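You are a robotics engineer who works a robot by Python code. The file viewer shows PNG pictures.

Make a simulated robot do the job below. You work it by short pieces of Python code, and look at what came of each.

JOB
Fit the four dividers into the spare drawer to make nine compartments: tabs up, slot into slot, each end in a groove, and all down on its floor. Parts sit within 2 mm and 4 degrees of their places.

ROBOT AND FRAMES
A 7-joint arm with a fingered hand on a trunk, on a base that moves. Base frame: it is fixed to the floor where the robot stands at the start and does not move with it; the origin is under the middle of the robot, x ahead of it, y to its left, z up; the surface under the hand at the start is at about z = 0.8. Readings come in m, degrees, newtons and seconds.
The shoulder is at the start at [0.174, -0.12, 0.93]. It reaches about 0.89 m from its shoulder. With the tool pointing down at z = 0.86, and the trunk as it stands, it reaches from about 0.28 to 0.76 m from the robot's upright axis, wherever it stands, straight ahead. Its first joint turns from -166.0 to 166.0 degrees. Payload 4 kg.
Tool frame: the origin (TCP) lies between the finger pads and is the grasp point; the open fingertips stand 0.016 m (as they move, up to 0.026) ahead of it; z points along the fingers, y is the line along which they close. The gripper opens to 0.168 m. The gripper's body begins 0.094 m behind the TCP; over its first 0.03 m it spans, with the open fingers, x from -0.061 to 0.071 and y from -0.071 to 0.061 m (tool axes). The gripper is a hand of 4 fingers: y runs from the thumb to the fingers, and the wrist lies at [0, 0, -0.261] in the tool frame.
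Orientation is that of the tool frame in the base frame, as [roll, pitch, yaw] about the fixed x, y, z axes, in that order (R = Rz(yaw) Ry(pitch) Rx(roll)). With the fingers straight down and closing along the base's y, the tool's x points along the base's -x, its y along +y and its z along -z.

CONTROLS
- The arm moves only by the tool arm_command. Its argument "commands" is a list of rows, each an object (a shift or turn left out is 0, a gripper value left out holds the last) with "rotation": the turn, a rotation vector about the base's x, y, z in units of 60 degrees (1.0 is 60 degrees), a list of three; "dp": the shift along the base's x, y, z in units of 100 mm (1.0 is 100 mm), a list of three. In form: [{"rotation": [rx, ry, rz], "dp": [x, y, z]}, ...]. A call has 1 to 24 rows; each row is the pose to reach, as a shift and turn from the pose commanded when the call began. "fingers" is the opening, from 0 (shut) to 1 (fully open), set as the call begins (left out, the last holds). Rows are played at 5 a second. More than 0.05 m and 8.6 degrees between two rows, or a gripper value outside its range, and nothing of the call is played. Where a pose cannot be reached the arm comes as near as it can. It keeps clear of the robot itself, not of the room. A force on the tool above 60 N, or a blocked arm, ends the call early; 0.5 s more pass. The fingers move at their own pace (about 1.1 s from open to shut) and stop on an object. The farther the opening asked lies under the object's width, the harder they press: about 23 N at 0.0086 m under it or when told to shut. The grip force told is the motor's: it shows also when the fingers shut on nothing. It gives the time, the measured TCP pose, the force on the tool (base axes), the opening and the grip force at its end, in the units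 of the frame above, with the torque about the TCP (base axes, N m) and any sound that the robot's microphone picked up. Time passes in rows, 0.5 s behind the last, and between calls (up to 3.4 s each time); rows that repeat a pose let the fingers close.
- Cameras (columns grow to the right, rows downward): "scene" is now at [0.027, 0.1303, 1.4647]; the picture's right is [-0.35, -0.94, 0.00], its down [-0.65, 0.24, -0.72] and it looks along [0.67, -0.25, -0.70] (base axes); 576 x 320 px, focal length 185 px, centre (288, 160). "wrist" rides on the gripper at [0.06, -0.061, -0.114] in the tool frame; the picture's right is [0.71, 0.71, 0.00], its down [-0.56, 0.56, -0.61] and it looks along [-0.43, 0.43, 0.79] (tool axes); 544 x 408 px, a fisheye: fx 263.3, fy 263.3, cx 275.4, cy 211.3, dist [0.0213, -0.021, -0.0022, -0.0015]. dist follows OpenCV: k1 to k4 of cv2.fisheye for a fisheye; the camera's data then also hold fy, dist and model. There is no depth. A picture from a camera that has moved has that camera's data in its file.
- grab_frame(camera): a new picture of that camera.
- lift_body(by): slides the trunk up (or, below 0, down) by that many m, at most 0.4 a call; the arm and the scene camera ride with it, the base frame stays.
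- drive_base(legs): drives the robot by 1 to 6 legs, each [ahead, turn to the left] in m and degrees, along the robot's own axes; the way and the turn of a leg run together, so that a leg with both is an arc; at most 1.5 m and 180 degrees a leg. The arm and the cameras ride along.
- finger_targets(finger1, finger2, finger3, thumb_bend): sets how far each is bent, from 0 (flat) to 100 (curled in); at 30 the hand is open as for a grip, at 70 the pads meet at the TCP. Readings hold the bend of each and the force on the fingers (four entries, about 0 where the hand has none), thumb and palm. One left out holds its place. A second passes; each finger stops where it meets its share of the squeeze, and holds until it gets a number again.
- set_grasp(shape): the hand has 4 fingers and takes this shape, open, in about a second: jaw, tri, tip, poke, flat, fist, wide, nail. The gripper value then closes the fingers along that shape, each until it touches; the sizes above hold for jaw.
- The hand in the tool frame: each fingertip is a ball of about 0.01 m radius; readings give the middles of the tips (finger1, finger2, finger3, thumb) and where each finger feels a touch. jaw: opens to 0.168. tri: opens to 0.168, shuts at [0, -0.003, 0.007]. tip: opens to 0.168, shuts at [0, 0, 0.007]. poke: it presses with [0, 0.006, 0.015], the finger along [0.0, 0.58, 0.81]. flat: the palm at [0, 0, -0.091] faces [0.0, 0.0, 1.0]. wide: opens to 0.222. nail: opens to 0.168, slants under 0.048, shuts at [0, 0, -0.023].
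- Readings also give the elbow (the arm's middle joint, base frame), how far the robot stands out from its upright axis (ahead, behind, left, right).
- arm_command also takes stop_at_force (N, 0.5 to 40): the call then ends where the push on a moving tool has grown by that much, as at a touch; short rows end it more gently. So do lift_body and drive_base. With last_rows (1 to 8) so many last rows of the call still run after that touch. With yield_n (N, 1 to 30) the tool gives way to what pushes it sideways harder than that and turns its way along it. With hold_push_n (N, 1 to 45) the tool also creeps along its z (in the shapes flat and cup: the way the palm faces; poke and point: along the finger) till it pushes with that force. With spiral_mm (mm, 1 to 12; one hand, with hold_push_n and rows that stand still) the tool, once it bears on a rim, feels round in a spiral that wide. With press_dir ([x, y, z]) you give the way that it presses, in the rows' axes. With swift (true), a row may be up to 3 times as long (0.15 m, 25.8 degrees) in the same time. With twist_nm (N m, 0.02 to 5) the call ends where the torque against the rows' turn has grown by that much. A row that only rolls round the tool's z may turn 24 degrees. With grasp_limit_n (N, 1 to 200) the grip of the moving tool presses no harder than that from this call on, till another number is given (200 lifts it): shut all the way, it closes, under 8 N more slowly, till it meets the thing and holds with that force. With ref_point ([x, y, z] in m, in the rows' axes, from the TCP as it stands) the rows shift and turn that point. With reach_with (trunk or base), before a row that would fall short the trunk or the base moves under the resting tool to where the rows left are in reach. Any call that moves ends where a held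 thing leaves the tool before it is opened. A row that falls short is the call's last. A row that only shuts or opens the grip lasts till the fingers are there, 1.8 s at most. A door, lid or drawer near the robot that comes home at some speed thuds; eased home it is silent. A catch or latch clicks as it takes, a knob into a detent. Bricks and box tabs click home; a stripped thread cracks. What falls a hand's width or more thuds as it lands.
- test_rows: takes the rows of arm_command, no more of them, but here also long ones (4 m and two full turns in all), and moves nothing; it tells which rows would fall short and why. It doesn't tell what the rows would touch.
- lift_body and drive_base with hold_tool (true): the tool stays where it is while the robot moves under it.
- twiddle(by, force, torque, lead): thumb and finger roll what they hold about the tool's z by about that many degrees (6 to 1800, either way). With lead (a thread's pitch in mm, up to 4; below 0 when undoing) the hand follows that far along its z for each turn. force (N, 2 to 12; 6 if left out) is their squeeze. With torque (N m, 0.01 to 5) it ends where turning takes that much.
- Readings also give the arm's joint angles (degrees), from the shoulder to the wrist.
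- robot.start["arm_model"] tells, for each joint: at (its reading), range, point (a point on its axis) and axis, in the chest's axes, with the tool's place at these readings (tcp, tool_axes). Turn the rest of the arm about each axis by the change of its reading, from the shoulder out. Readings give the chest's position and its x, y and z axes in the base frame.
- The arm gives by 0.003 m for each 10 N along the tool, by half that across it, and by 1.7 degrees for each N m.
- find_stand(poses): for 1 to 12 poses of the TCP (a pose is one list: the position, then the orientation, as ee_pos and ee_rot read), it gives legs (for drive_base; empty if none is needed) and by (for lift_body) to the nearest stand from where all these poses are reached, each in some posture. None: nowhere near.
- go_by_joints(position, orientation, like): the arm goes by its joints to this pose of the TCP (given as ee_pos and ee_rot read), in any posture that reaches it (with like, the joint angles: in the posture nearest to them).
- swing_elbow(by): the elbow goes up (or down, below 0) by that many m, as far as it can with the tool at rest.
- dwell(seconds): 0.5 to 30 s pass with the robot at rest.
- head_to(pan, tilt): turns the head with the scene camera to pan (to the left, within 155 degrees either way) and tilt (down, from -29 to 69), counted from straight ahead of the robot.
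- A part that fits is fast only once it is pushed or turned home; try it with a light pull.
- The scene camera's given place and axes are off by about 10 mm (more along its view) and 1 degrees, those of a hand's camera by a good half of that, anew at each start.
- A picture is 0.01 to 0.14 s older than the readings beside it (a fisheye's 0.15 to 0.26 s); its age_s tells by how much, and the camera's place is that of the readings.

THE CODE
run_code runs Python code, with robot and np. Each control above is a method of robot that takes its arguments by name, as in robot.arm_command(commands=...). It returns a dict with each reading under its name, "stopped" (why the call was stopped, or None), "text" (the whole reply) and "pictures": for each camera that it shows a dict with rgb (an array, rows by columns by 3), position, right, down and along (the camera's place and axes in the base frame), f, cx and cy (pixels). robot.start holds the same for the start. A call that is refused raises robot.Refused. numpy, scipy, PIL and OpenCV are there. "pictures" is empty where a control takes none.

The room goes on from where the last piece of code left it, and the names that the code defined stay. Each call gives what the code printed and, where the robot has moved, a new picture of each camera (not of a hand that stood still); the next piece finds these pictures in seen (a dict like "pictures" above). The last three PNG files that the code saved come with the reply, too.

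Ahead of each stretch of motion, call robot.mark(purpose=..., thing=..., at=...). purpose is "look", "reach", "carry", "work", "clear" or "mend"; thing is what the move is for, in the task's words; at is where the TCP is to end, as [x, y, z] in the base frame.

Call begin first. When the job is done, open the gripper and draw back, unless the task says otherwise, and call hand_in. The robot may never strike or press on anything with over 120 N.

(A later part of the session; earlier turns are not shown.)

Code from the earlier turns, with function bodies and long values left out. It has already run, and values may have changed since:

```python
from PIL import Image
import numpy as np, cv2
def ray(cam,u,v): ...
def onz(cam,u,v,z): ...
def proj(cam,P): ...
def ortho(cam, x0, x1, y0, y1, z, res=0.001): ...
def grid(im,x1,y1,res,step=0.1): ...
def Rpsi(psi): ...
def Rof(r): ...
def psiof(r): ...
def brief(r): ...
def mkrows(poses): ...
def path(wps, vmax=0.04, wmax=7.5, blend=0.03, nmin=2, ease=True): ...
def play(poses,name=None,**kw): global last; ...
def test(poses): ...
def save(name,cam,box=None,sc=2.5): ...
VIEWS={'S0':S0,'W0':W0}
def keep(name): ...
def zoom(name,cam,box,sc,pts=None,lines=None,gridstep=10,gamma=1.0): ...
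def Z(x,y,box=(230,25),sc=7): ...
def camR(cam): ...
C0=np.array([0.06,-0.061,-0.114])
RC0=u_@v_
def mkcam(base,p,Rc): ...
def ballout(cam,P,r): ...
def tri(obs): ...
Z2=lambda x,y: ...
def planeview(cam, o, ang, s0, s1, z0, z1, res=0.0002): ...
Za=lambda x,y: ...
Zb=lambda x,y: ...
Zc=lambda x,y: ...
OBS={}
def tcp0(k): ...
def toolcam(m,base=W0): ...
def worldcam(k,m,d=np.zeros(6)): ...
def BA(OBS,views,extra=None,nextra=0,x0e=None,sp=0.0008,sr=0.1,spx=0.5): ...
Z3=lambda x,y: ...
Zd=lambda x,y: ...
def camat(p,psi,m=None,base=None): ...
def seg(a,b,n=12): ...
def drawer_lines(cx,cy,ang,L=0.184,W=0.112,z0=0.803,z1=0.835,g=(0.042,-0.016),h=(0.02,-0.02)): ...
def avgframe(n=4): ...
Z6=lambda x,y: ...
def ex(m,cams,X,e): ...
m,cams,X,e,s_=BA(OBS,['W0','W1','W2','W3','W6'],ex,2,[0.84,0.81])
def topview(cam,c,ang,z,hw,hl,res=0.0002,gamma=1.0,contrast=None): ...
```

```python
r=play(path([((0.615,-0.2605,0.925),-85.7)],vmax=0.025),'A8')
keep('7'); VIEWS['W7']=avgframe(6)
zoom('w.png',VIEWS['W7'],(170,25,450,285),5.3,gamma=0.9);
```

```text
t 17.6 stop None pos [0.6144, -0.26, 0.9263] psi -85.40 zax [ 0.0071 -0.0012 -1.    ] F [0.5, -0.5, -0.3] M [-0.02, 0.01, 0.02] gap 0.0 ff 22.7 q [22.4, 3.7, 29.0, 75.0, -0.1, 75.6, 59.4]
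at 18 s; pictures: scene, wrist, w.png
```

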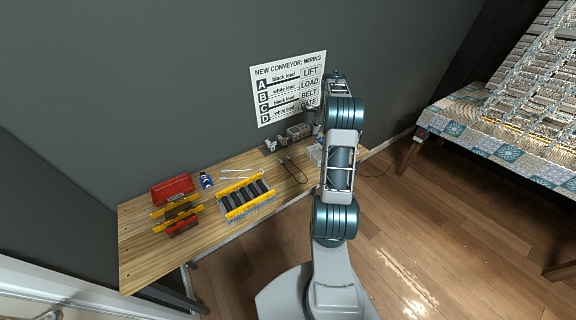

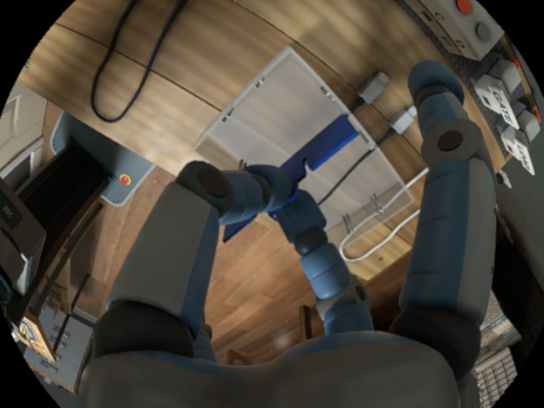

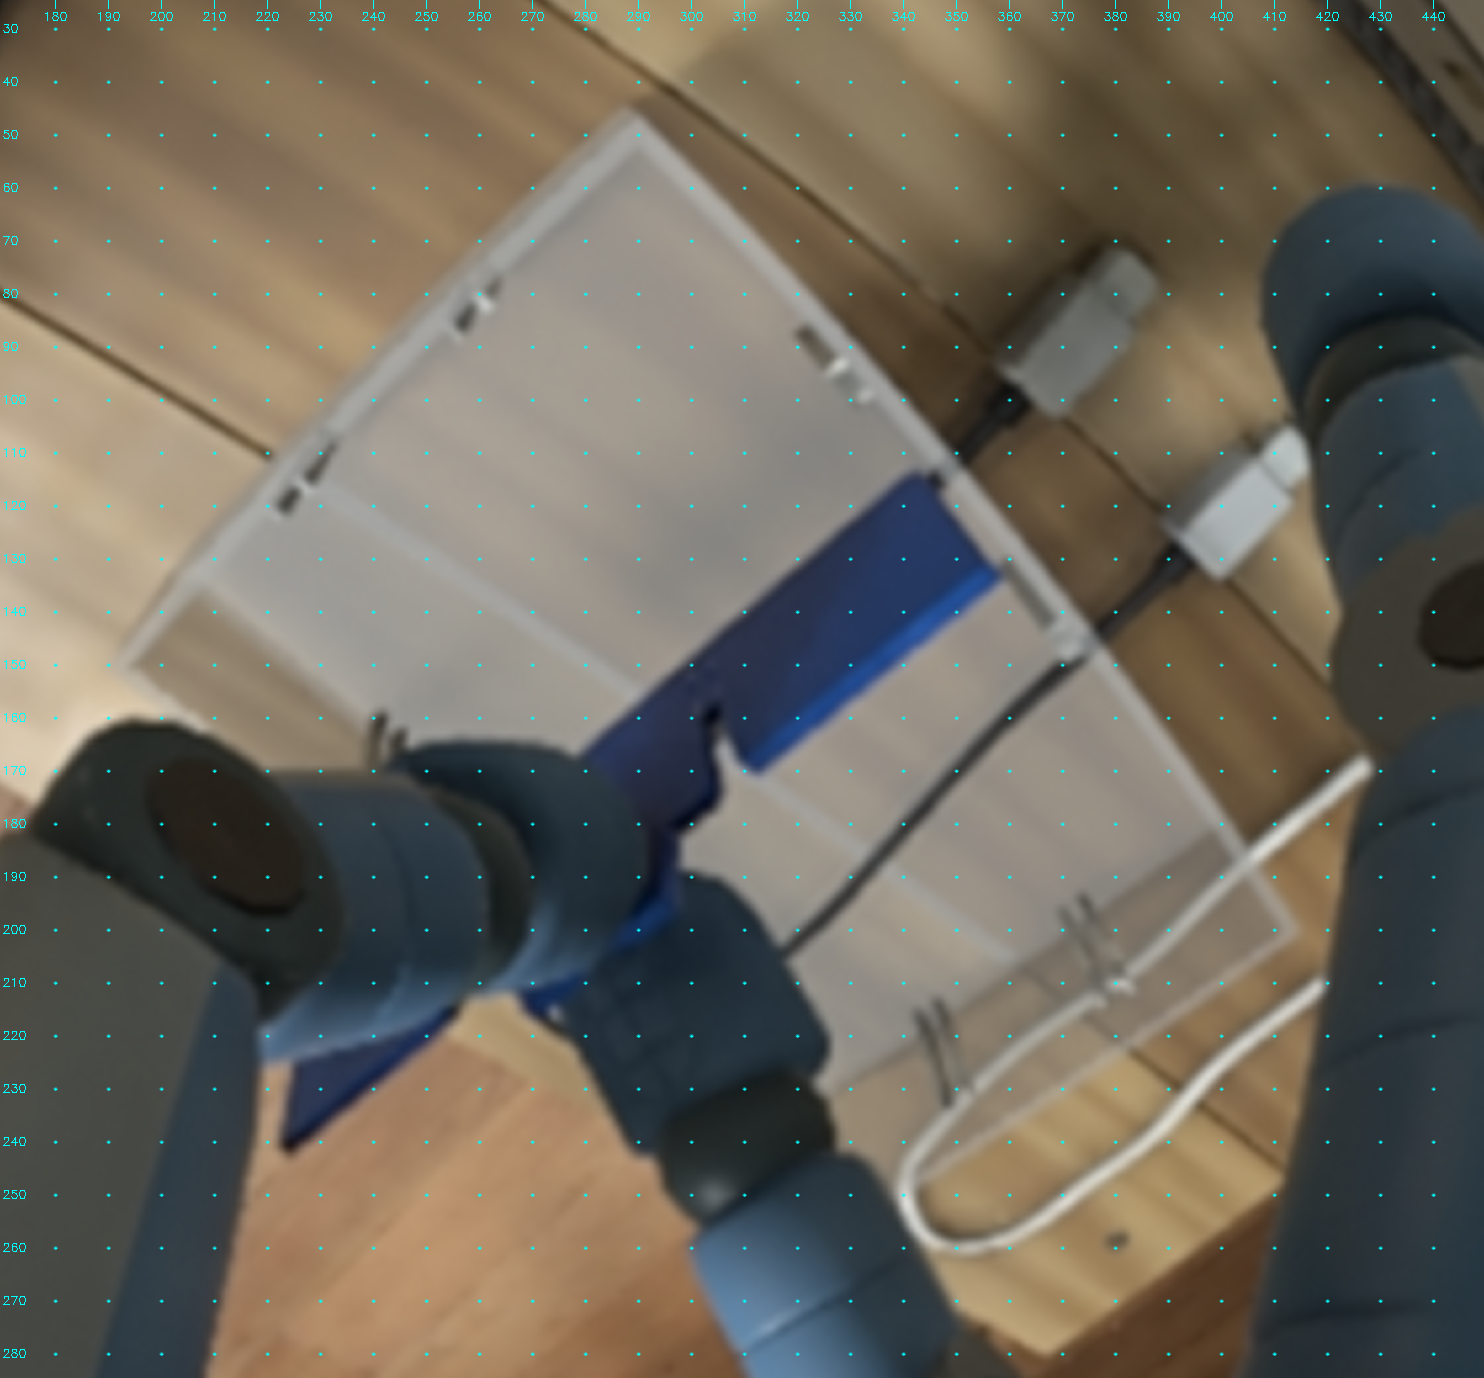

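```python
from scipy.ndimage import map_coordinates, gaussian_filter1d
def rays(cam,uv):
    uv=np.atleast_2d(uv); x=(uv[:,0]-cam['cx'])/cam['f']; y=(uv[:,1]-cam['cy'])/cam['fy']; td=np.hypot(x,y); k=cam['dist']; t=td.copy()
    for _ in range(8): t=t-(t*(1+k[0]*t**2+k[1]*t**4+k[2]*t**6+k[3]*t**8)-td)/(1+3*k[0]*t**2+5*k[1]*t**4+7*k[2]*t**6+9*k[3]*t**8)
    return np.stack([np.sin(t)*x/td,np.sin(t)*y/td,np.cos(t)],1)   # camera axes
def findedge(cam,A,B,kind='edge',half=3.0,step=4.0,fr=(0.08,0.92),minc=12,ok=None):
    n=max(2,int(np.linalg.norm(np.diff(proj(cam,[A+(B-A)*fr[0],A+(B-A)*fr[1]]),axis=0))/step))
    img=cam['rgb'].astype(np.float32); out=[]; ts=np.arange(-half-1.5,half+1.51,0.25)
    for f in np.linspace(fr[0],fr[1],n):
        p,q=proj(cam,[A+(B-A)*f,A+(B-A)*(f+0.002)]); t=(q-p)/np.linalg.norm(q-p); nn=np.array([-t[1],t[0]])
        if ok is not None and not ok(p): continue
        if not(8<p[0]<536 and 8<p[1]<400): continue
        G=p+ts[:,None,None]*nn+np.arange(-1.5,1.6,0.75)[None,:,None]*t
        pr=np.stack([map_coordinates(img[...,c],[G[...,1],G[...,0]],order=1).mean(1) for c in range(3)],1)
        if kind=='edge':
            sg=np.linalg.norm(gaussian_filter1d(pr,2.0,axis=0,order=1,mode='nearest'),axis=1)*4
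        elif kind in('up','down'):
            sg=gaussian_filter1d(pr[:,2],2.0,order=1,mode='nearest')*4*(1 if kind=='up' else -1)*1.7
        else:
            sg=-gaussian_filter1d(pr[:,2] if kind=='ridge' else -pr.mean(1),3.5,order=2,mode='nearest')*16*3
        i=6+np.argmax(sg[6:-6])
        if i<=6 or i>=len(ts)-7 or sg[i]<minc: continue
        d=0.5*(sg[i-1]-sg[i+1])/(sg[i-1]-2*sg[i]+sg[i+1])
        out.append(p+(ts[i]+0.25*d)*nn)
    return np.array(out).reshape(-1,2)
def lineres(cam,A,B,d):
    n=np.cross(A-cam['position'],B-cam['position']); n/=np.linalg.norm(n)
    return d@(camR(cam).T@n)*cam['f']
# mask of the hand in the wrist picture while pinching
hm=np.zeros((408,544),np.uint8)
for poly in ([(60,408),(100,300),(170,178),(190,156),(215,162),(245,160),(275,161),(293,178),(296,186),(312,189),(329,220),(331,242),(372,290),(380,408)],
             [(400,408),(398,290),(418,170),(417,125),(403,75),(420,55),(445,55),(470,85),(500,150),(544,408)]):
    cv2.fillPoly(hm,[np.array(poly,np.int32)],1)
cv2.fillPoly(hm,[np.array([(221,228),(262,213),(272,220),(288,246),(305,290),(325,330),(212,345)],np.int32)],0)
hm=cv2.dilate(hm,np.ones((3,3),np.uint8))
free=lambda p: 0<=p[0]<543 and 0<=p[1]<407 and hm[int(round(p[1])),int(round(p[0]))]==0
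def colfree(cam):
    im=cam['rgb'].astype(np.float32); R_,G_,B_=im[...,0],im[...,1],im[...,2]
    bad=((B_>R_*1.4+8)|((R_>B_*3+25))|(R_>G_*2+15)|(im.max(2)<45)).astype(np.uint8)
    bad=cv2.dilate(bad,np.ones((7,7),np.uint8))
    return lambda p: free(p) and bad[int(round(p[1])),int(round(p[0]))]==0
def DP(q,u,v,z):
    a=q['dang']; return np.array([q['dx']+u*np.cos(a)-v*np.sin(a),q['dy']+u*np.sin(a)+v*np.cos(a),z])
def dline(q,name):
    w,l,t,zr,zf=q['hw'],q['hl'],q['wt'],q['zr'],q['zf']
    T={'far':((w+t/2,l,zr),(w+t/2,-l,zr)),'near':((-w-t/2,l,zr),(-w-t/2,-l,zr)),'right':((w,-l-t/2,zr),(-w,-l-t/2,zr)),'left':((w,l+t/2,zr),(-w,l+t/2,zr)),
       'leftin':((w,l,zr),(-w,l,zr)),'farin':((w,l,zr),(w,-l,zr)),'farout':((w+t,l,zr),(w+t,-l,zr)),'nearin':((-w,l,zr),(-w,-l,zr)),'nearout':((-w-t,l,zr),(-w-t,-l,zr)),
       'rightin':((w,-l,zr),(-w,-l,zr)),'rightout':((w,-l-t,zr),(-w,-l-t,zr)),'leftout':((w,l+t,zr),(-w,l+t,zr)),
       'rightfl':((w,-l,zf),(-w,-l,zf)),'nearfl':((-w,l,zf),(-w,-l,zf)),'farfl':((w,l,zf),(w,-l,zf)),'leftfl':((w,l,zf),(-w,l,zf))}[name]
    return DP(q,*T[0]),DP(q,*T[1])
Q=dict(dx=0.6182,dy=-0.3043,dang=np.radians(4.2),hw=0.0557,hl=0.091,wt=0.002,zr=0.842,zf=0.802,g1=0.045,g2=-0.015,h=0.02,gw=0.002,rd=0.003,zt=0.834)
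def ribs(q):
    L=[]
    for g in (q['g1'],q['g2']):
        for s in (1,-1):
            for e_ in (1,-1):
                L.append(np.array([DP(q,s*q['hw'],g+e_*q['gw'],q['zf']),DP(q,s*(q['hw']-q['rd']),g+e_*q['gw'],q['zf']),DP(q,s*(q['hw']-q['rd']),g+e_*q['gw'],q['zt']),DP(q,s*q['hw'],g+e_*q['gw'],q['zt'])]))
    for h in (q['h'],-q['h']):
        for s in (1,-1):
            for e_ in (1,-1):
                L.append(np.array([DP(q,h+e_*q['gw'],s*q['hl'],q['zf']),DP(q,h+e_*q['gw'],s*(q['hl']-q['rd']),q['zf']),DP(q,h+e_*q['gw'],s*(q['hl']-q['rd']),q['zt']),DP(q,h+e_*q['gw'],s*q['hl'],q['zt'])]))
    return L
def dover(cam,q,rib=True):
    return [proj(cam,seg(*dline(q,n))) for n in ('farin','nearin','leftin','rightin','rightfl','nearfl')]+([proj(cam,l) for l in ribs(q)] if rib else [])
MOUNT=m.copy()
zoom('a.png',VIEWS['W6'],(195,40,415,275),6,lines=dover(cams['W6'],Q))
c7=worldcam('W7',m); zoom('b.png',VIEWS['W7'],(170,25,450,285),5.3,lines=dover(c7,Q));
```

```text
at 18 s; pictures: a.png, b.png
```

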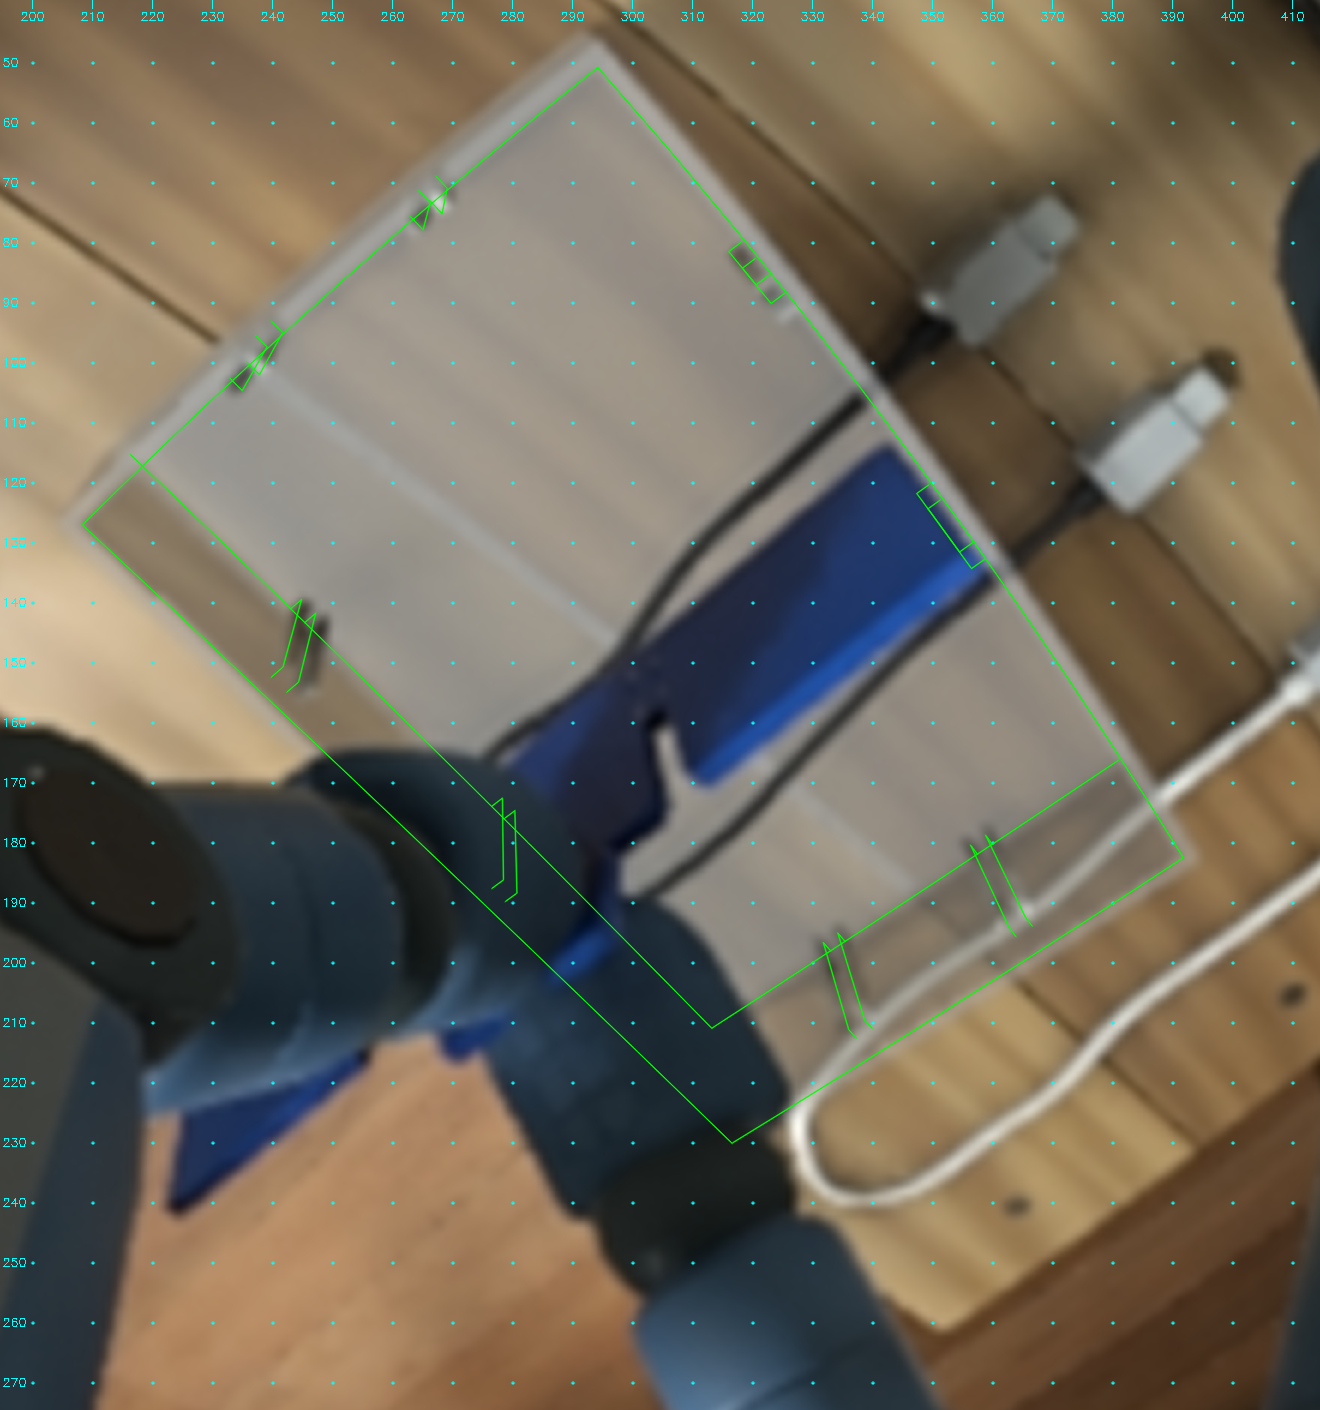

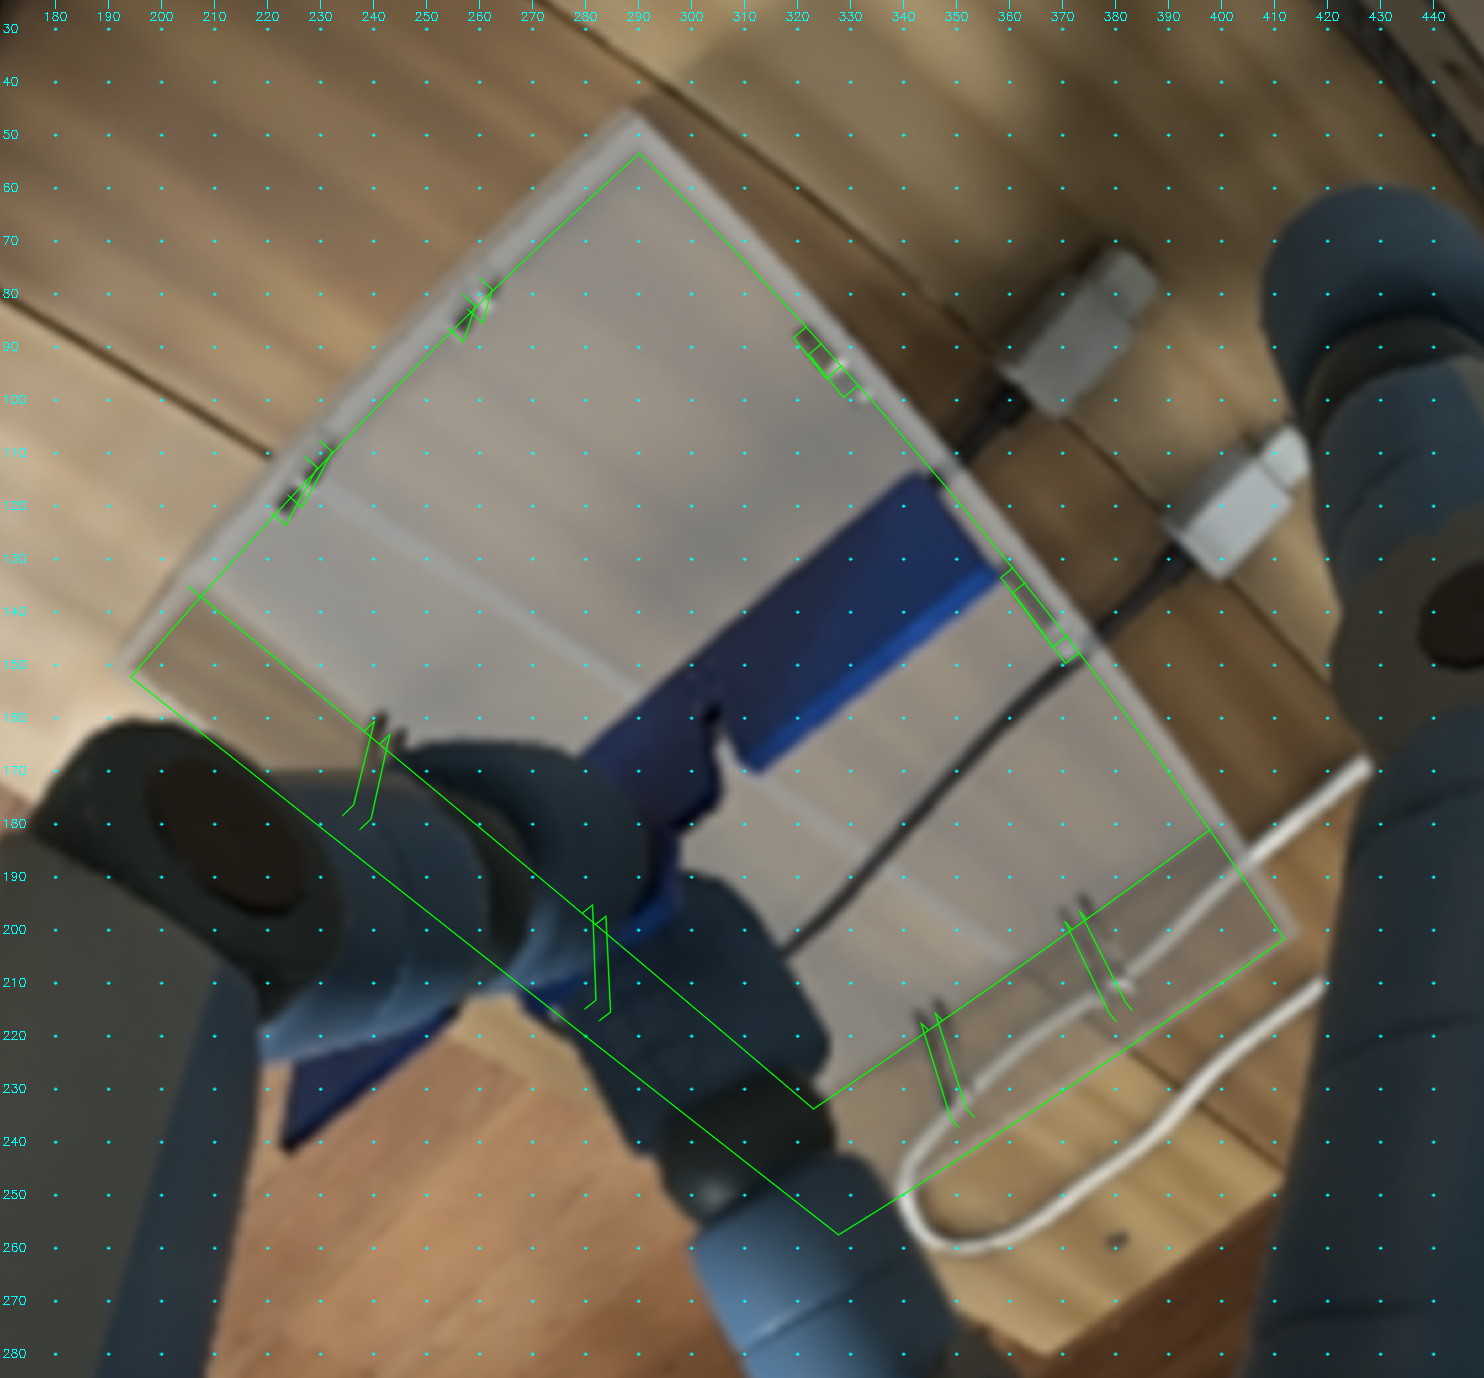

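```python
from scipy.sparse import lil_matrix
PRI={}; 
def addp(k,v,s): Q[k]=v; PRI[k]=(v,s)
for k in list(Q): PRI[k]=(Q[k],0.01)
PRI['dang']=(Q['dang'],0.1); PRI['wt']=(0.002,0.0005); PRI['zf']=(0.802,0.003); PRI['rd']=(0.003,0.001); PRI['gw']=(0.002,0.0005)
for i in range(6): addp('m%d'%i,0,0.003 if i<3 else np.radians(0.4)); Q['m%d'%i]=MOUNT[i]
T0={}
def addview(v,sp=0.0007,sr=0.1):
    T0[v]=tcp0(v)
    for i in range(6): addp('%s_%d'%(v,i),0,sp if i<3 else np.radians(sr))
for v in ('W0','W1','W2','W3','W4','W5','W6','W7'): addview(v)
addp('Ls',0.0548,0.003); addp('Ll',0.0903,0.003); addp('H',0.031,0.003); addp('T',0.003,0.0002); addp('zb',0.8045,0.005)
for k,(x,y) in {'red':(0.4605,0.3955),'y1':(0.4920,0.4018),'blue':(0.5252,0.4104),'y2':(0.5585,0.418)}.items():
    addp(k+'x',x,0.005); addp(k+'y',y,0.005); addp(k+'a',np.radians(13.1),0.03); addp(k+'t',0,np.radians(0.5))
def vec(q,p): return np.array([q['%s%d'%(p,i)] for i in range(6)])
def rv(v): return cv2.Rodrigues(np.asarray(v,float))[0]
def tpose(q,v):
    d=vec(q,v+'_'); p,R=T0[v]; return p+d[:3],rv(d[3:])@R
def wcam(q,v):
    p,R=tpose(q,v); m=vec(q,'m'); return mkcam(VIEWS[v],p+R@(C0+m[:3]),R@RC0@rv(m[3:]))
def rackpose(q,k):
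    a=q[k+'a']; R=np.array([[-np.sin(a),np.cos(a),0],[-np.cos(a),-np.sin(a),0],[0,0,1]]).T@rv([q[k+'t'],0,0])
    return np.array([q[k+'x'],q[k+'y'],q['zb']]),R
RH0=np.diag([1.,-1,-1])
def handpose(q,g):   # divider frame in the tool frame
    d=vec(q,g+'_'); R=rv(d[3:])@RH0
    return np.array([d[0],d[1],0.006])+R@np.array([0,0,-d[2]]),R     # d2: pinch height over the lower edge
def addgrip(g,x=0.0,hgt=0.036):
    for i,(v,s) in enumerate(((x,0.005),(0,0.0005),(hgt,0.005),(0,np.radians(2)),(0,np.radians(2)),(0,np.radians(1)))): addp('%s_%d'%(g,i),v,s)
addgrip('Gb')
def objpose(q,v,o):
    if o.startswith('G'):
        p,R=tpose(q,v); a,B=handpose(q,o); return p+R@a,R@B
    if o.startswith('P'):
        return placepose(q,o)
    return rackpose(q,o)
LONG={'y1','y2','Gy1','Gy2','Py1','Py2'}
def vline(q,v,o,name,cam,pose=None):
    p,R=pose or objpose(q,v,o); L=q['Ll'] if o in LONG else q['Ls']; T=q['T']/2; H=q['H']
    c=R.T@(cam['position']-p); s=1 if c[1]>0 else -1
    a,b={'top':((L,-s*T,H),(-L,-s*T,H)),'bot':((L,s*T,0),(-L,s*T,0)),
         'e+':((L,(-s if c[0]>L else s)*T,0),(L,(-s if c[0]>L else s)*T,H)),'e-':((-L,(-s if c[0]<-L else s)*T,0),(-L,(-s if c[0]<-L else s)*T,H))}[name]
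    return p+R@np.array(a),p+R@np.array(b)
EDG=[]; PTS=[]; FREE={}; EXTRA=[]
def getline(q,v,o,name,cam): return dline(q,name) if o=='D' else vline(q,v,o,name,cam)
def addedge(v,o,name,kind='edge',fr=(0.08,0.92),half=2.5,ok=None,minc=8,step=4):
    cam=wcam(Q,v); A,B=getline(Q,v,o,name,cam); pts=findedge(cam,A,B,kind,half,step,fr,minc,ok)
    if len(pts): EDG.append(dict(v=v,o=o,name=name,pts=pts,d=rays(cam,pts),fr=fr))
    return len(pts)
def addfree(k,obs,s=0.5):
    X_=tri([(wcam(Q,v),uv) for v,uv in obs.items()])[0]
    for i in range(3): addp('%s#%d'%(k,i),X_[i],1.0)
    for v,uv in obs.items(): PTS.append((v,(lambda q,k=k:np.array([q['%s#%d'%(k,i)] for i in range(3)])),np.array(uv),s,k))
def resid(q,views=None):
    cams={v:wcam(q,v) for v in T0 if views is None or v in views}; out=[]
    for e_ in EDG:
        if e_['v'] in cams:
            c=cams[e_['v']]; out.append(lineres(c,*getline(q,e_['v'],e_['o'],e_['name'],c),e_['d'])/(0.3*np.sqrt(max(1,len(e_['d'])/2.5))))
    for v,f,uv,s,k in PTS:
        if v in cams: out.append((proj(cams[v],f(q))[0]-uv)/s)
    for f in EXTRA: out.append(np.atleast_1d(f(q)))
    return np.concatenate(out)
def solve(keys=None,views=None,it=6,show=()):
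    global COV,CK
    keys=keys or list(PRI); x=np.array([Q[k] for k in keys]); p0=np.array([PRI[k][0] for k in keys]); ps=np.array([PRI[k][1] for k in keys])
    for _ in range(it):
        q=dict(Q); q.update(zip(keys,x)); r0=resid(q,views); J=np.zeros((len(r0),len(x)))
        for i,k in enumerate(keys):
            q[k]=x[i]+1e-6; J[:,i]=(resid(q,views)-r0)/1e-6; q[k]=x[i]
        w=1/(1+(r0/1.5)**2)
        Hh=J.T@(J*w[:,None])+np.diag(1/ps**2); dx=-np.linalg.solve(Hh,J.T@(w*r0)+(x-p0)/ps**2); x=x+dx
        if np.abs(dx).max()<1e-5: break
    Q.update(zip(keys,x)); COV=np.linalg.inv(Hh); CK=keys
    r0=resid(Q,views); print('rms',np.sqrt(np.mean(r0**2)).round(3),'n',len(r0),'prior chi2',np.sum(((x-p0)/ps)**2).round(1))
    pr(show)
def pr(show):
    o=[]
    for k in show:
        ang=k in('dang',) or k[-1] in '345' and ('_' in k or k[0]=='m') or (k[-1] in 'at' and k[:-1] in('red','blue','y1','y2'))
        f=180/np.pi if ang else 1000; sd=np.sqrt(COV[CK.index(k),CK.index(k)])*f if k in CK else 0
        o.append('%s=%.2f(%.2f)'%(k,Q[k]*f,sd))
    print('  '.join(o))
def showedges(fn,v,box,sc,gamma=0.8,extra=[]):
    c=wcam(Q,v); L=[];P=[]
    for e_ in EDG:
        if e_['v']==v:
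            A,B=getline(Q,v,e_['o'],e_['name'],c); L.append(proj(c,seg(A+(B-A)*e_['fr'][0],A+(B-A)*e_['fr'][1]))); P+=list(e_['pts'])
    return zoom(fn,c,box,sc,pts=P,lines=L+extra,gamma=gamma)
# edges
def rackedges():
    for v in ('W1','W2','W3','W4','W5'):
        ok=None if v=='W1' else free
        if v=='W2': ok=lambda p: not(p[0]<235 and 105<p[1]<180)
        for o in ('red','y1','blue','y2'):
            if o=='blue' and v in('W4','W5'): continue
            if v=='W5' and o=='y2':
                addedge(v,o,'e+',ok=ok,fr=(0.15,0.85),step=3); continue
            f=(0.03,0.24)
            addedge(v,o,'top',fr=f,ok=ok); addedge(v,o,'top',fr=(0.76,0.97),ok=ok)
            if not(o=='red' and v!='W1'):
                addedge(v,o,'e+',ok=ok,fr=(0.3,0.85),step=3); addedge(v,o,'e-',ok=ok,fr=(0.3,0.85),step=3)
            if o in LONG: addedge(v,o,'bot',fr=(0.03,0.18),ok=ok); addedge(v,o,'bot',fr=(0.82,0.97),ok=ok)
def heldedges(v,g,half=2.5):
    if g in LONG:
        return [addedge(v,g,'top',fr=(0.02,0.17),half=half,ok=free),addedge(v,g,'top',fr=(0.7,0.98),half=half,ok=free),addedge(v,g,'bot',fr=(0.02,0.19),half=half,ok=free),addedge(v,g,'bot',fr=(0.30,0.5),half=half,ok=free),addedge(v,g,'e+',fr=(0.12,0.88),half=half,step=3,ok=free),addedge(v,g,'e-',fr=(0.12,0.88),half=half,step=3,ok=free)]
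    return [addedge(v,g,'top',fr=(0.03,0.26),half=half),addedge(v,g,'top',fr=(0.76,0.97),half=half),addedge(v,g,'bot',fr=(0.03,0.27),half=half),addedge(v,g,'bot',fr=(0.37,0.5),half=half),addedge(v,g,'e+',fr=(0.12,0.88),half=half,step=3),addedge(v,g,'e-',fr=(0.42,0.88),half=half,step=3)]
def draweredges(v,half=2.5):
    ok=colfree(VIEWS[v])
    return [addedge(v,'D',n,k,fr=(0.03,0.97),half=half,ok=ok,minc=mc,step=5) for n,k,mc in (('far','ridge',6),('right','ridge',6),('near','ridge',5),('leftin','edge',5),('rightfl','edge',4),('nearfl','edge',5))]
EDG.clear(); rackedges()
for v in ('W5','W6','W7'): print(heldedges(v,'Gb',4))
for v in ('W6','W7'): print(draweredges(v))
for k in ('scrap2','scrap3','scrap4','plug1','plug2','railtop','shaft','shaft2','y2 botR','y1 botR'): addfree(k,OBS[k],0.6)
Z7=lambda x,y:Z(x,y,(170,25),5.3)
addfree('screw',{'W6':Z6(1101,1274),'W7':Z7(1117,1241)},0.3)
addfree('tcorner',{'W6':Z6(1023,1413),'W7':Z7(1046,1357)},0.5)
addfree('bp2',{'W6':Z6(1225,523),'W7':Z7(1223,581)},0.4)
addfree('bp1',{'W6':Z6(1056,344),'W7':Z7(1057,419)},0.4)
EXTRA.clear()
EXTRA.append(lambda q:np.array([q['screw#2']-q['tcorner#2'],q['zf']-q['screw#2']-0.002])/np.array([0.001,0.0015]))
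def link(g,v,o):
    def f(q):
        p,R=objpose(q,v,g); p2,R2=rackpose(q,o); return np.r_[(p-p2)/np.array([0.0007,0.0007,0.0004]),cv2.Rodrigues(R@R2.T)[0].ravel()/np.radians(0.7)]
    EXTRA.append(f)
link('Gb','W4','blue')
import time; t=time.time()
SH=['m%d'%i for i in range(6)]+['dx','dy','dang','hw','hl','wt','zr','zf','Ls','Ll','H','T','zb']+['Gb_%d'%i for i in range(6)]
solve(show=SH); print(time.time()-t)
showedges('a.png','W1',(230,25,440,220),6); showedges('b.png','W7',(170,25,450,285),5);
```

```text
[11, 7, 10, 5, 5, 4]
[6, 7, 9, 5, 5, 3]
[11, 7, 10, 5, 5, 3]
[24, 12, 7, 14, 11, 10]
[32, 15, 0, 25, 14, 6]
rms 1.416 n 773 prior chi2 14.6
m0=-1.40(1.68)  m1=-2.09(0.78)  m2=-1.71(2.21)  m3=0.01(0.16)  m4=-0.21(0.17)  m5=-0.12(0.20)  dx=619.04(1.61)  dy=-304.53(1.69)  dang=4.09(0.24)  hw=56.89(0.71)  hl=92.48(1.12)  wt=2.03(0.47)  zr=839.55(2.34)  zf=800.20(2.63)  Ls=55.23(0.36)  Ll=90.40(0.56)  H=29.99(0.47)  T=2.68(0.14)  zb=805.40(2.34)  Gb_0=0.19(1.46)  Gb_1=0.13(0.47)  Gb_2=35.45(2.26)  Gb_3=1.93(0.37)  Gb_4=0.10(0.36)  Gb_5=0.01(0.26)
16.92218518257141
at 18 s; pictures: a.png, b.png
```

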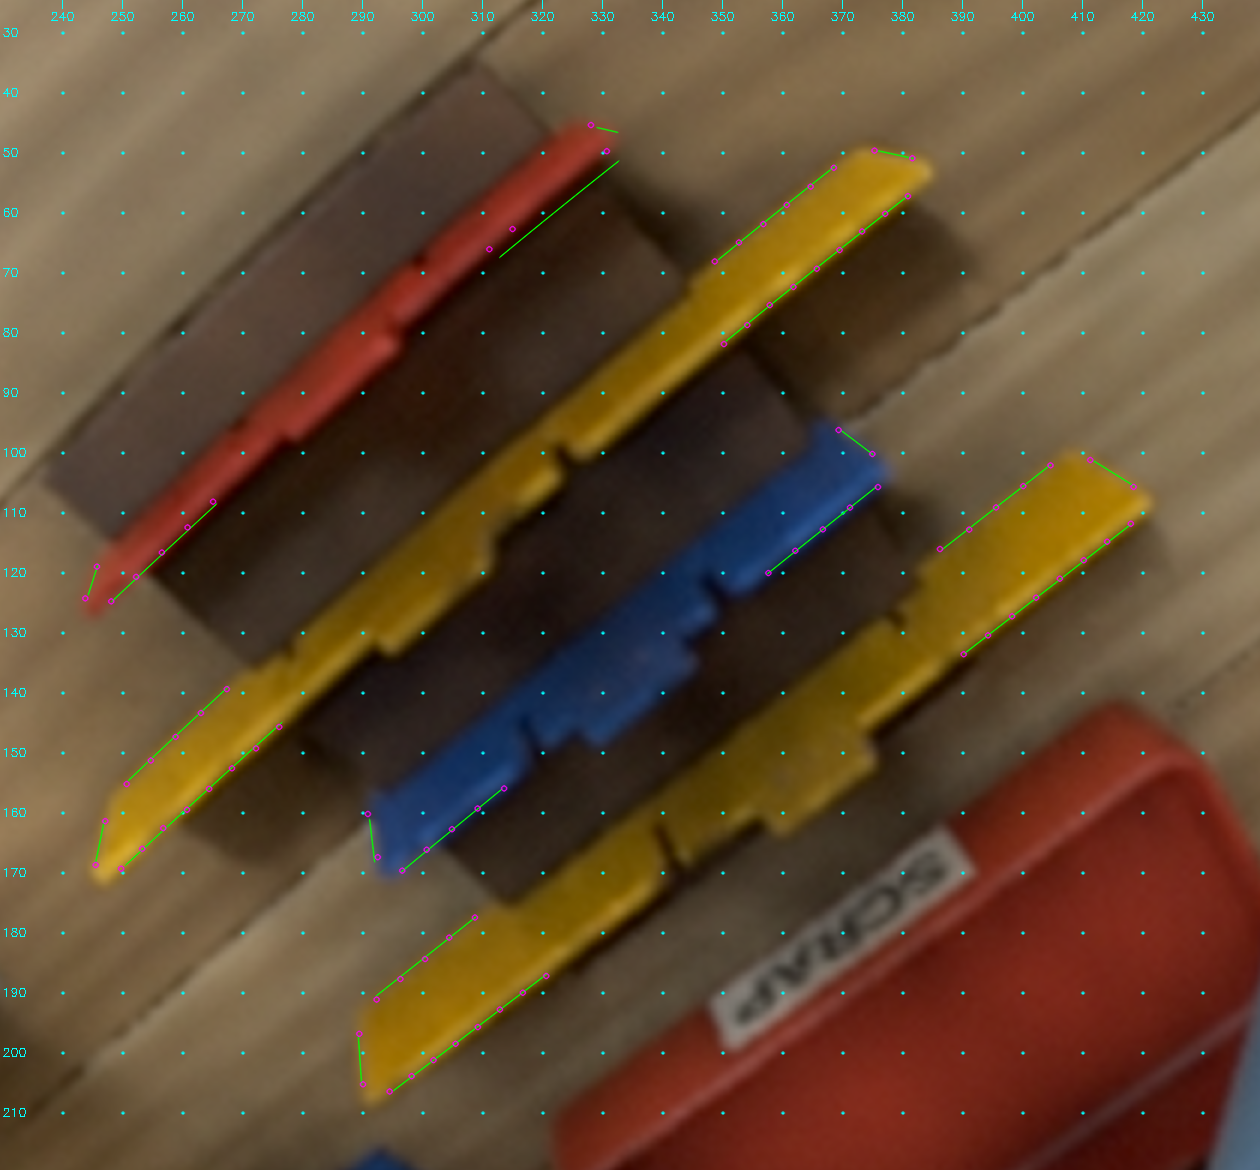

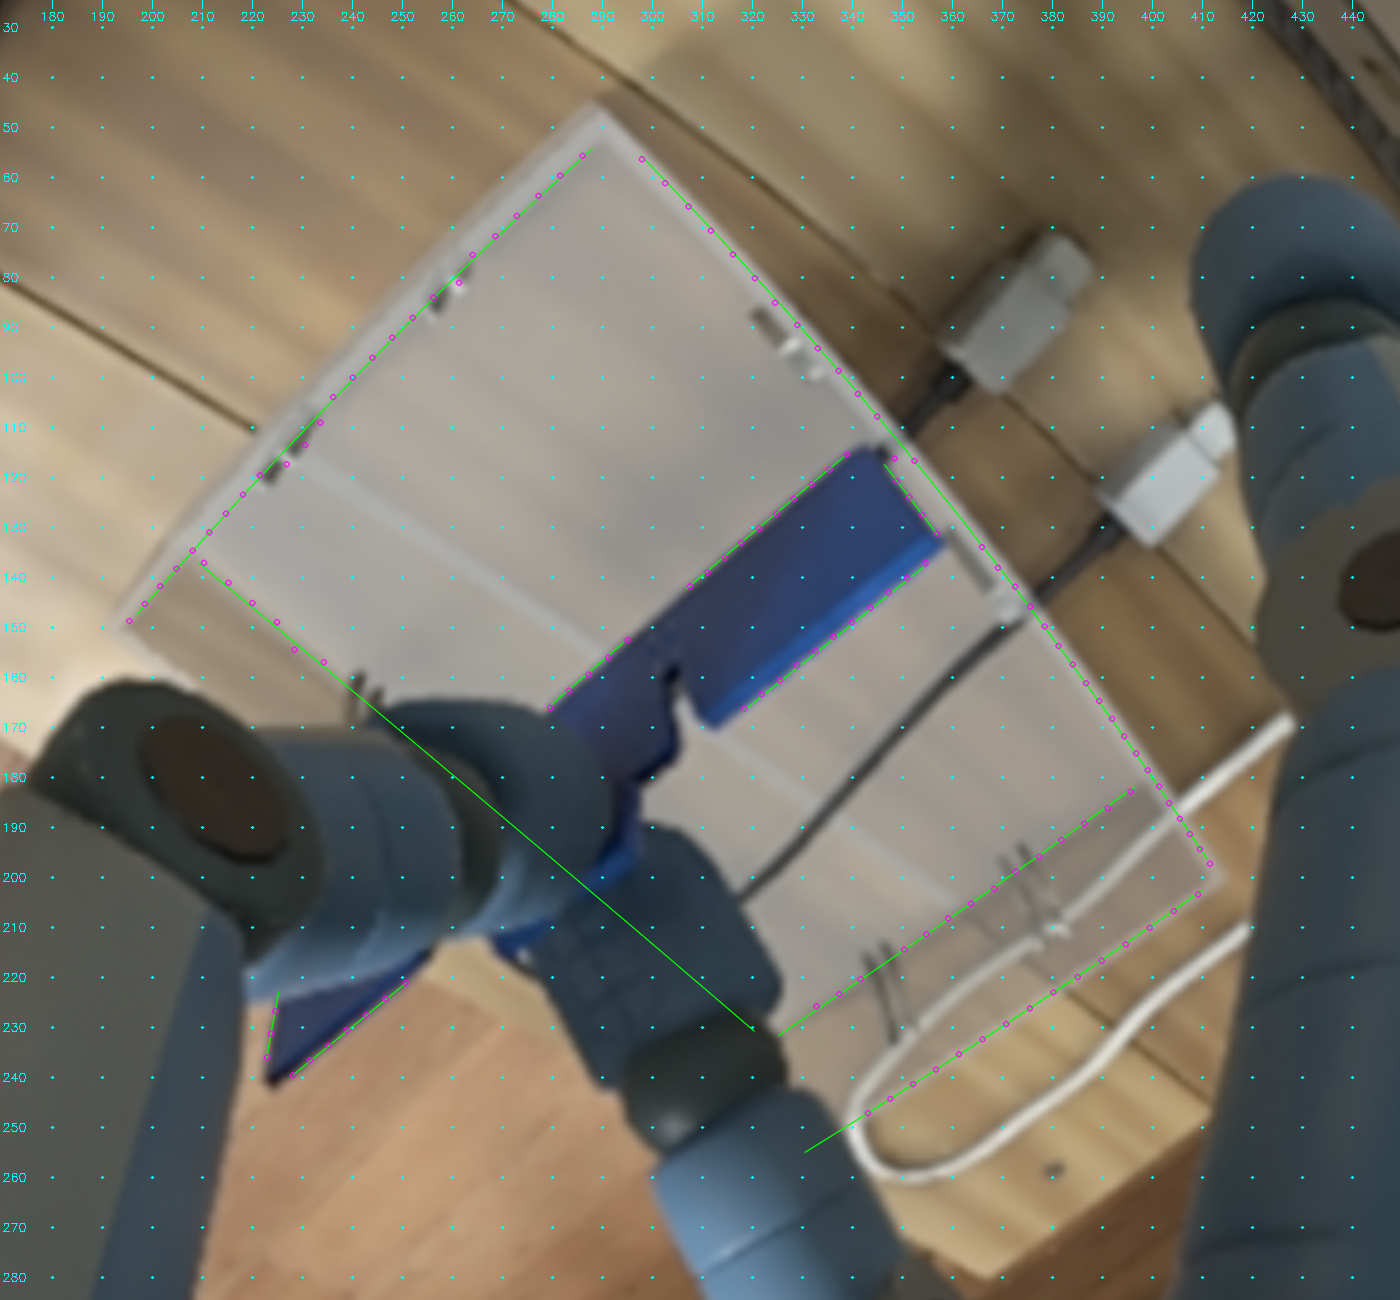

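```python
Q['redx'],Q['redy'],Q['reda'],Q['redt']=0.4597,0.3945,np.radians(13.1),0
def rebuild():
    EDG.clear(); rackedges()
    for v in ('W5','W6','W7'): heldedges(v,'Gb',2)
    for v in ('W6','W7'): draweredges(v,2)
rebuild(); solve(show=SH+['redx','redy','reda','redt','y1x','y1y','y1a','y1t','bluex','bluey','bluea','bluet','y2x','y2y','y2a','y2t'])
def wallview(cam,wall,off,c,hs=0.014,res=0.00008,contrast=(60,190),zr=(0.795,0.845)):
    ss=np.arange(c-hs,c+hs,res); zs=np.arange(zr[1],zr[0],-res); Zg,Sg=np.meshgrid(zs,ss,indexing='ij')
    if wall in('far','near'): U=np.full_like(Sg,(Q['hw']-off)*(1 if wall=='far' else -1)); V=Sg
    else: V=np.full_like(Sg,(Q['hl']-off)*(1 if wall=='left' else -1)); U=Sg
    a=Q['dang']; P=np.stack([Q['dx']+U*np.cos(a)-V*np.sin(a),Q['dy']+U*np.sin(a)+V*np.cos(a),Zg],-1)
    uv=proj(cam,P.reshape(-1,3)).reshape(Zg.shape+(2,)).astype(np.float32)
    im=cv2.remap(cam['rgb'].astype(np.float32),uv[...,0],uv[...,1],cv2.INTER_CUBIC)
    im=np.ascontiguousarray(np.clip((im-contrast[0])/(contrast[1]-contrast[0])*255,0,255).astype(np.uint8))
    for s in np.arange(np.ceil((c-hs)/0.005)*0.005,c+hs,0.005):
        cc=int(round((s-c+hs)/res)); cv2.putText(im,'%d'%round(s*1000),(cc-10,12),0,0.4,(255,0,0),1)
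        for z in np.arange(np.ceil(zr[0]/0.005)*0.005,zr[1],0.005): cv2.circle(im,(cc,int(round((zr[1]-z)/res))),1,(255,0,0),-1)
    for z in np.arange(0.80,zr[1],0.01): cv2.putText(im,'%d'%round(z*1000),(0,int(round((zr[1]-z)/res))+4),0,0.4,(255,0,0),1)
    return im[:,:int(2*hs/res)-1]
c6,c7,c0=wcam(Q,'W6'),wcam(Q,'W7'),wcam(Q,'W0')
Image.fromarray(np.vstack([np.hstack([wallview(c6,'near',0.0015,0.045),wallview(c7,'near',0.0015,0.045),wallview(c0,'far',0.0015,0.045),wallview(c0,'far',0.0015,-0.015)]),
 np.hstack([wallview(c6,'right',0.0015,0.02),wallview(c7,'right',0.0015,0.02),wallview(c6,'right',0.0015,-0.02),wallview(c7,'right',0.0015,-0.02)])])).save('a.png')
Image.fromarray(np.vstack([topview(c,(Q['dx'],Q['dy']),np.degrees(Q['dang']),z,(0.046,0.062),(-0.04,0.065),0.00007,contrast=(60,190)) for c in (c6,c7) for z in (Q['zf'],Q['zf']+0.031)])).save('b.png')
```

```text
rms 0.95 n 799 prior chi2 13.3
m0=-1.43(1.68)  m1=-2.20(0.78)  m2=-1.35(2.20)  m3=0.01(0.16)  m4=-0.16(0.17)  m5=-0.06(0.20)  dx=619.22(1.61)  dy=-304.27(1.68)  dang=4.04(0.24)  hw=56.90(0.71)  hl=92.30(1.11)  wt=1.98(0.47)  zr=839.84(2.33)  zf=800.68(2.62)  Ls=55.10(0.36)  Ll=90.41(0.56)  H=29.94(0.47)  T=2.67(0.14)  zb=805.20(2.34)  Gb_0=0.44(1.46)  Gb_1=0.11(0.47)  Gb_2=35.70(2.25)  Gb_3=2.03(0.36)  Gb_4=-0.07(0.34)  Gb_5=0.18(0.26)  redx=459.24(0.84)  redy=396.17(1.54)  reda=11.78(0.21)  redt=0.27(0.46)  y1x=491.52(0.74)  y1y=403.04(1.46)  y1a=13.29(0.21)  y1t=-0.08(0.25)  bluex=524.92(0.71)  bluey=410.78(1.42)  bluea=13.26(0.24)  bluet=0.33(0.42)  y2x=558.50(0.74)  y2y=418.90(1.37)  y2a=13.17(0.24)  y2t=-0.23(0.37)
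at 18 s; pictures: a.png, b.png
```

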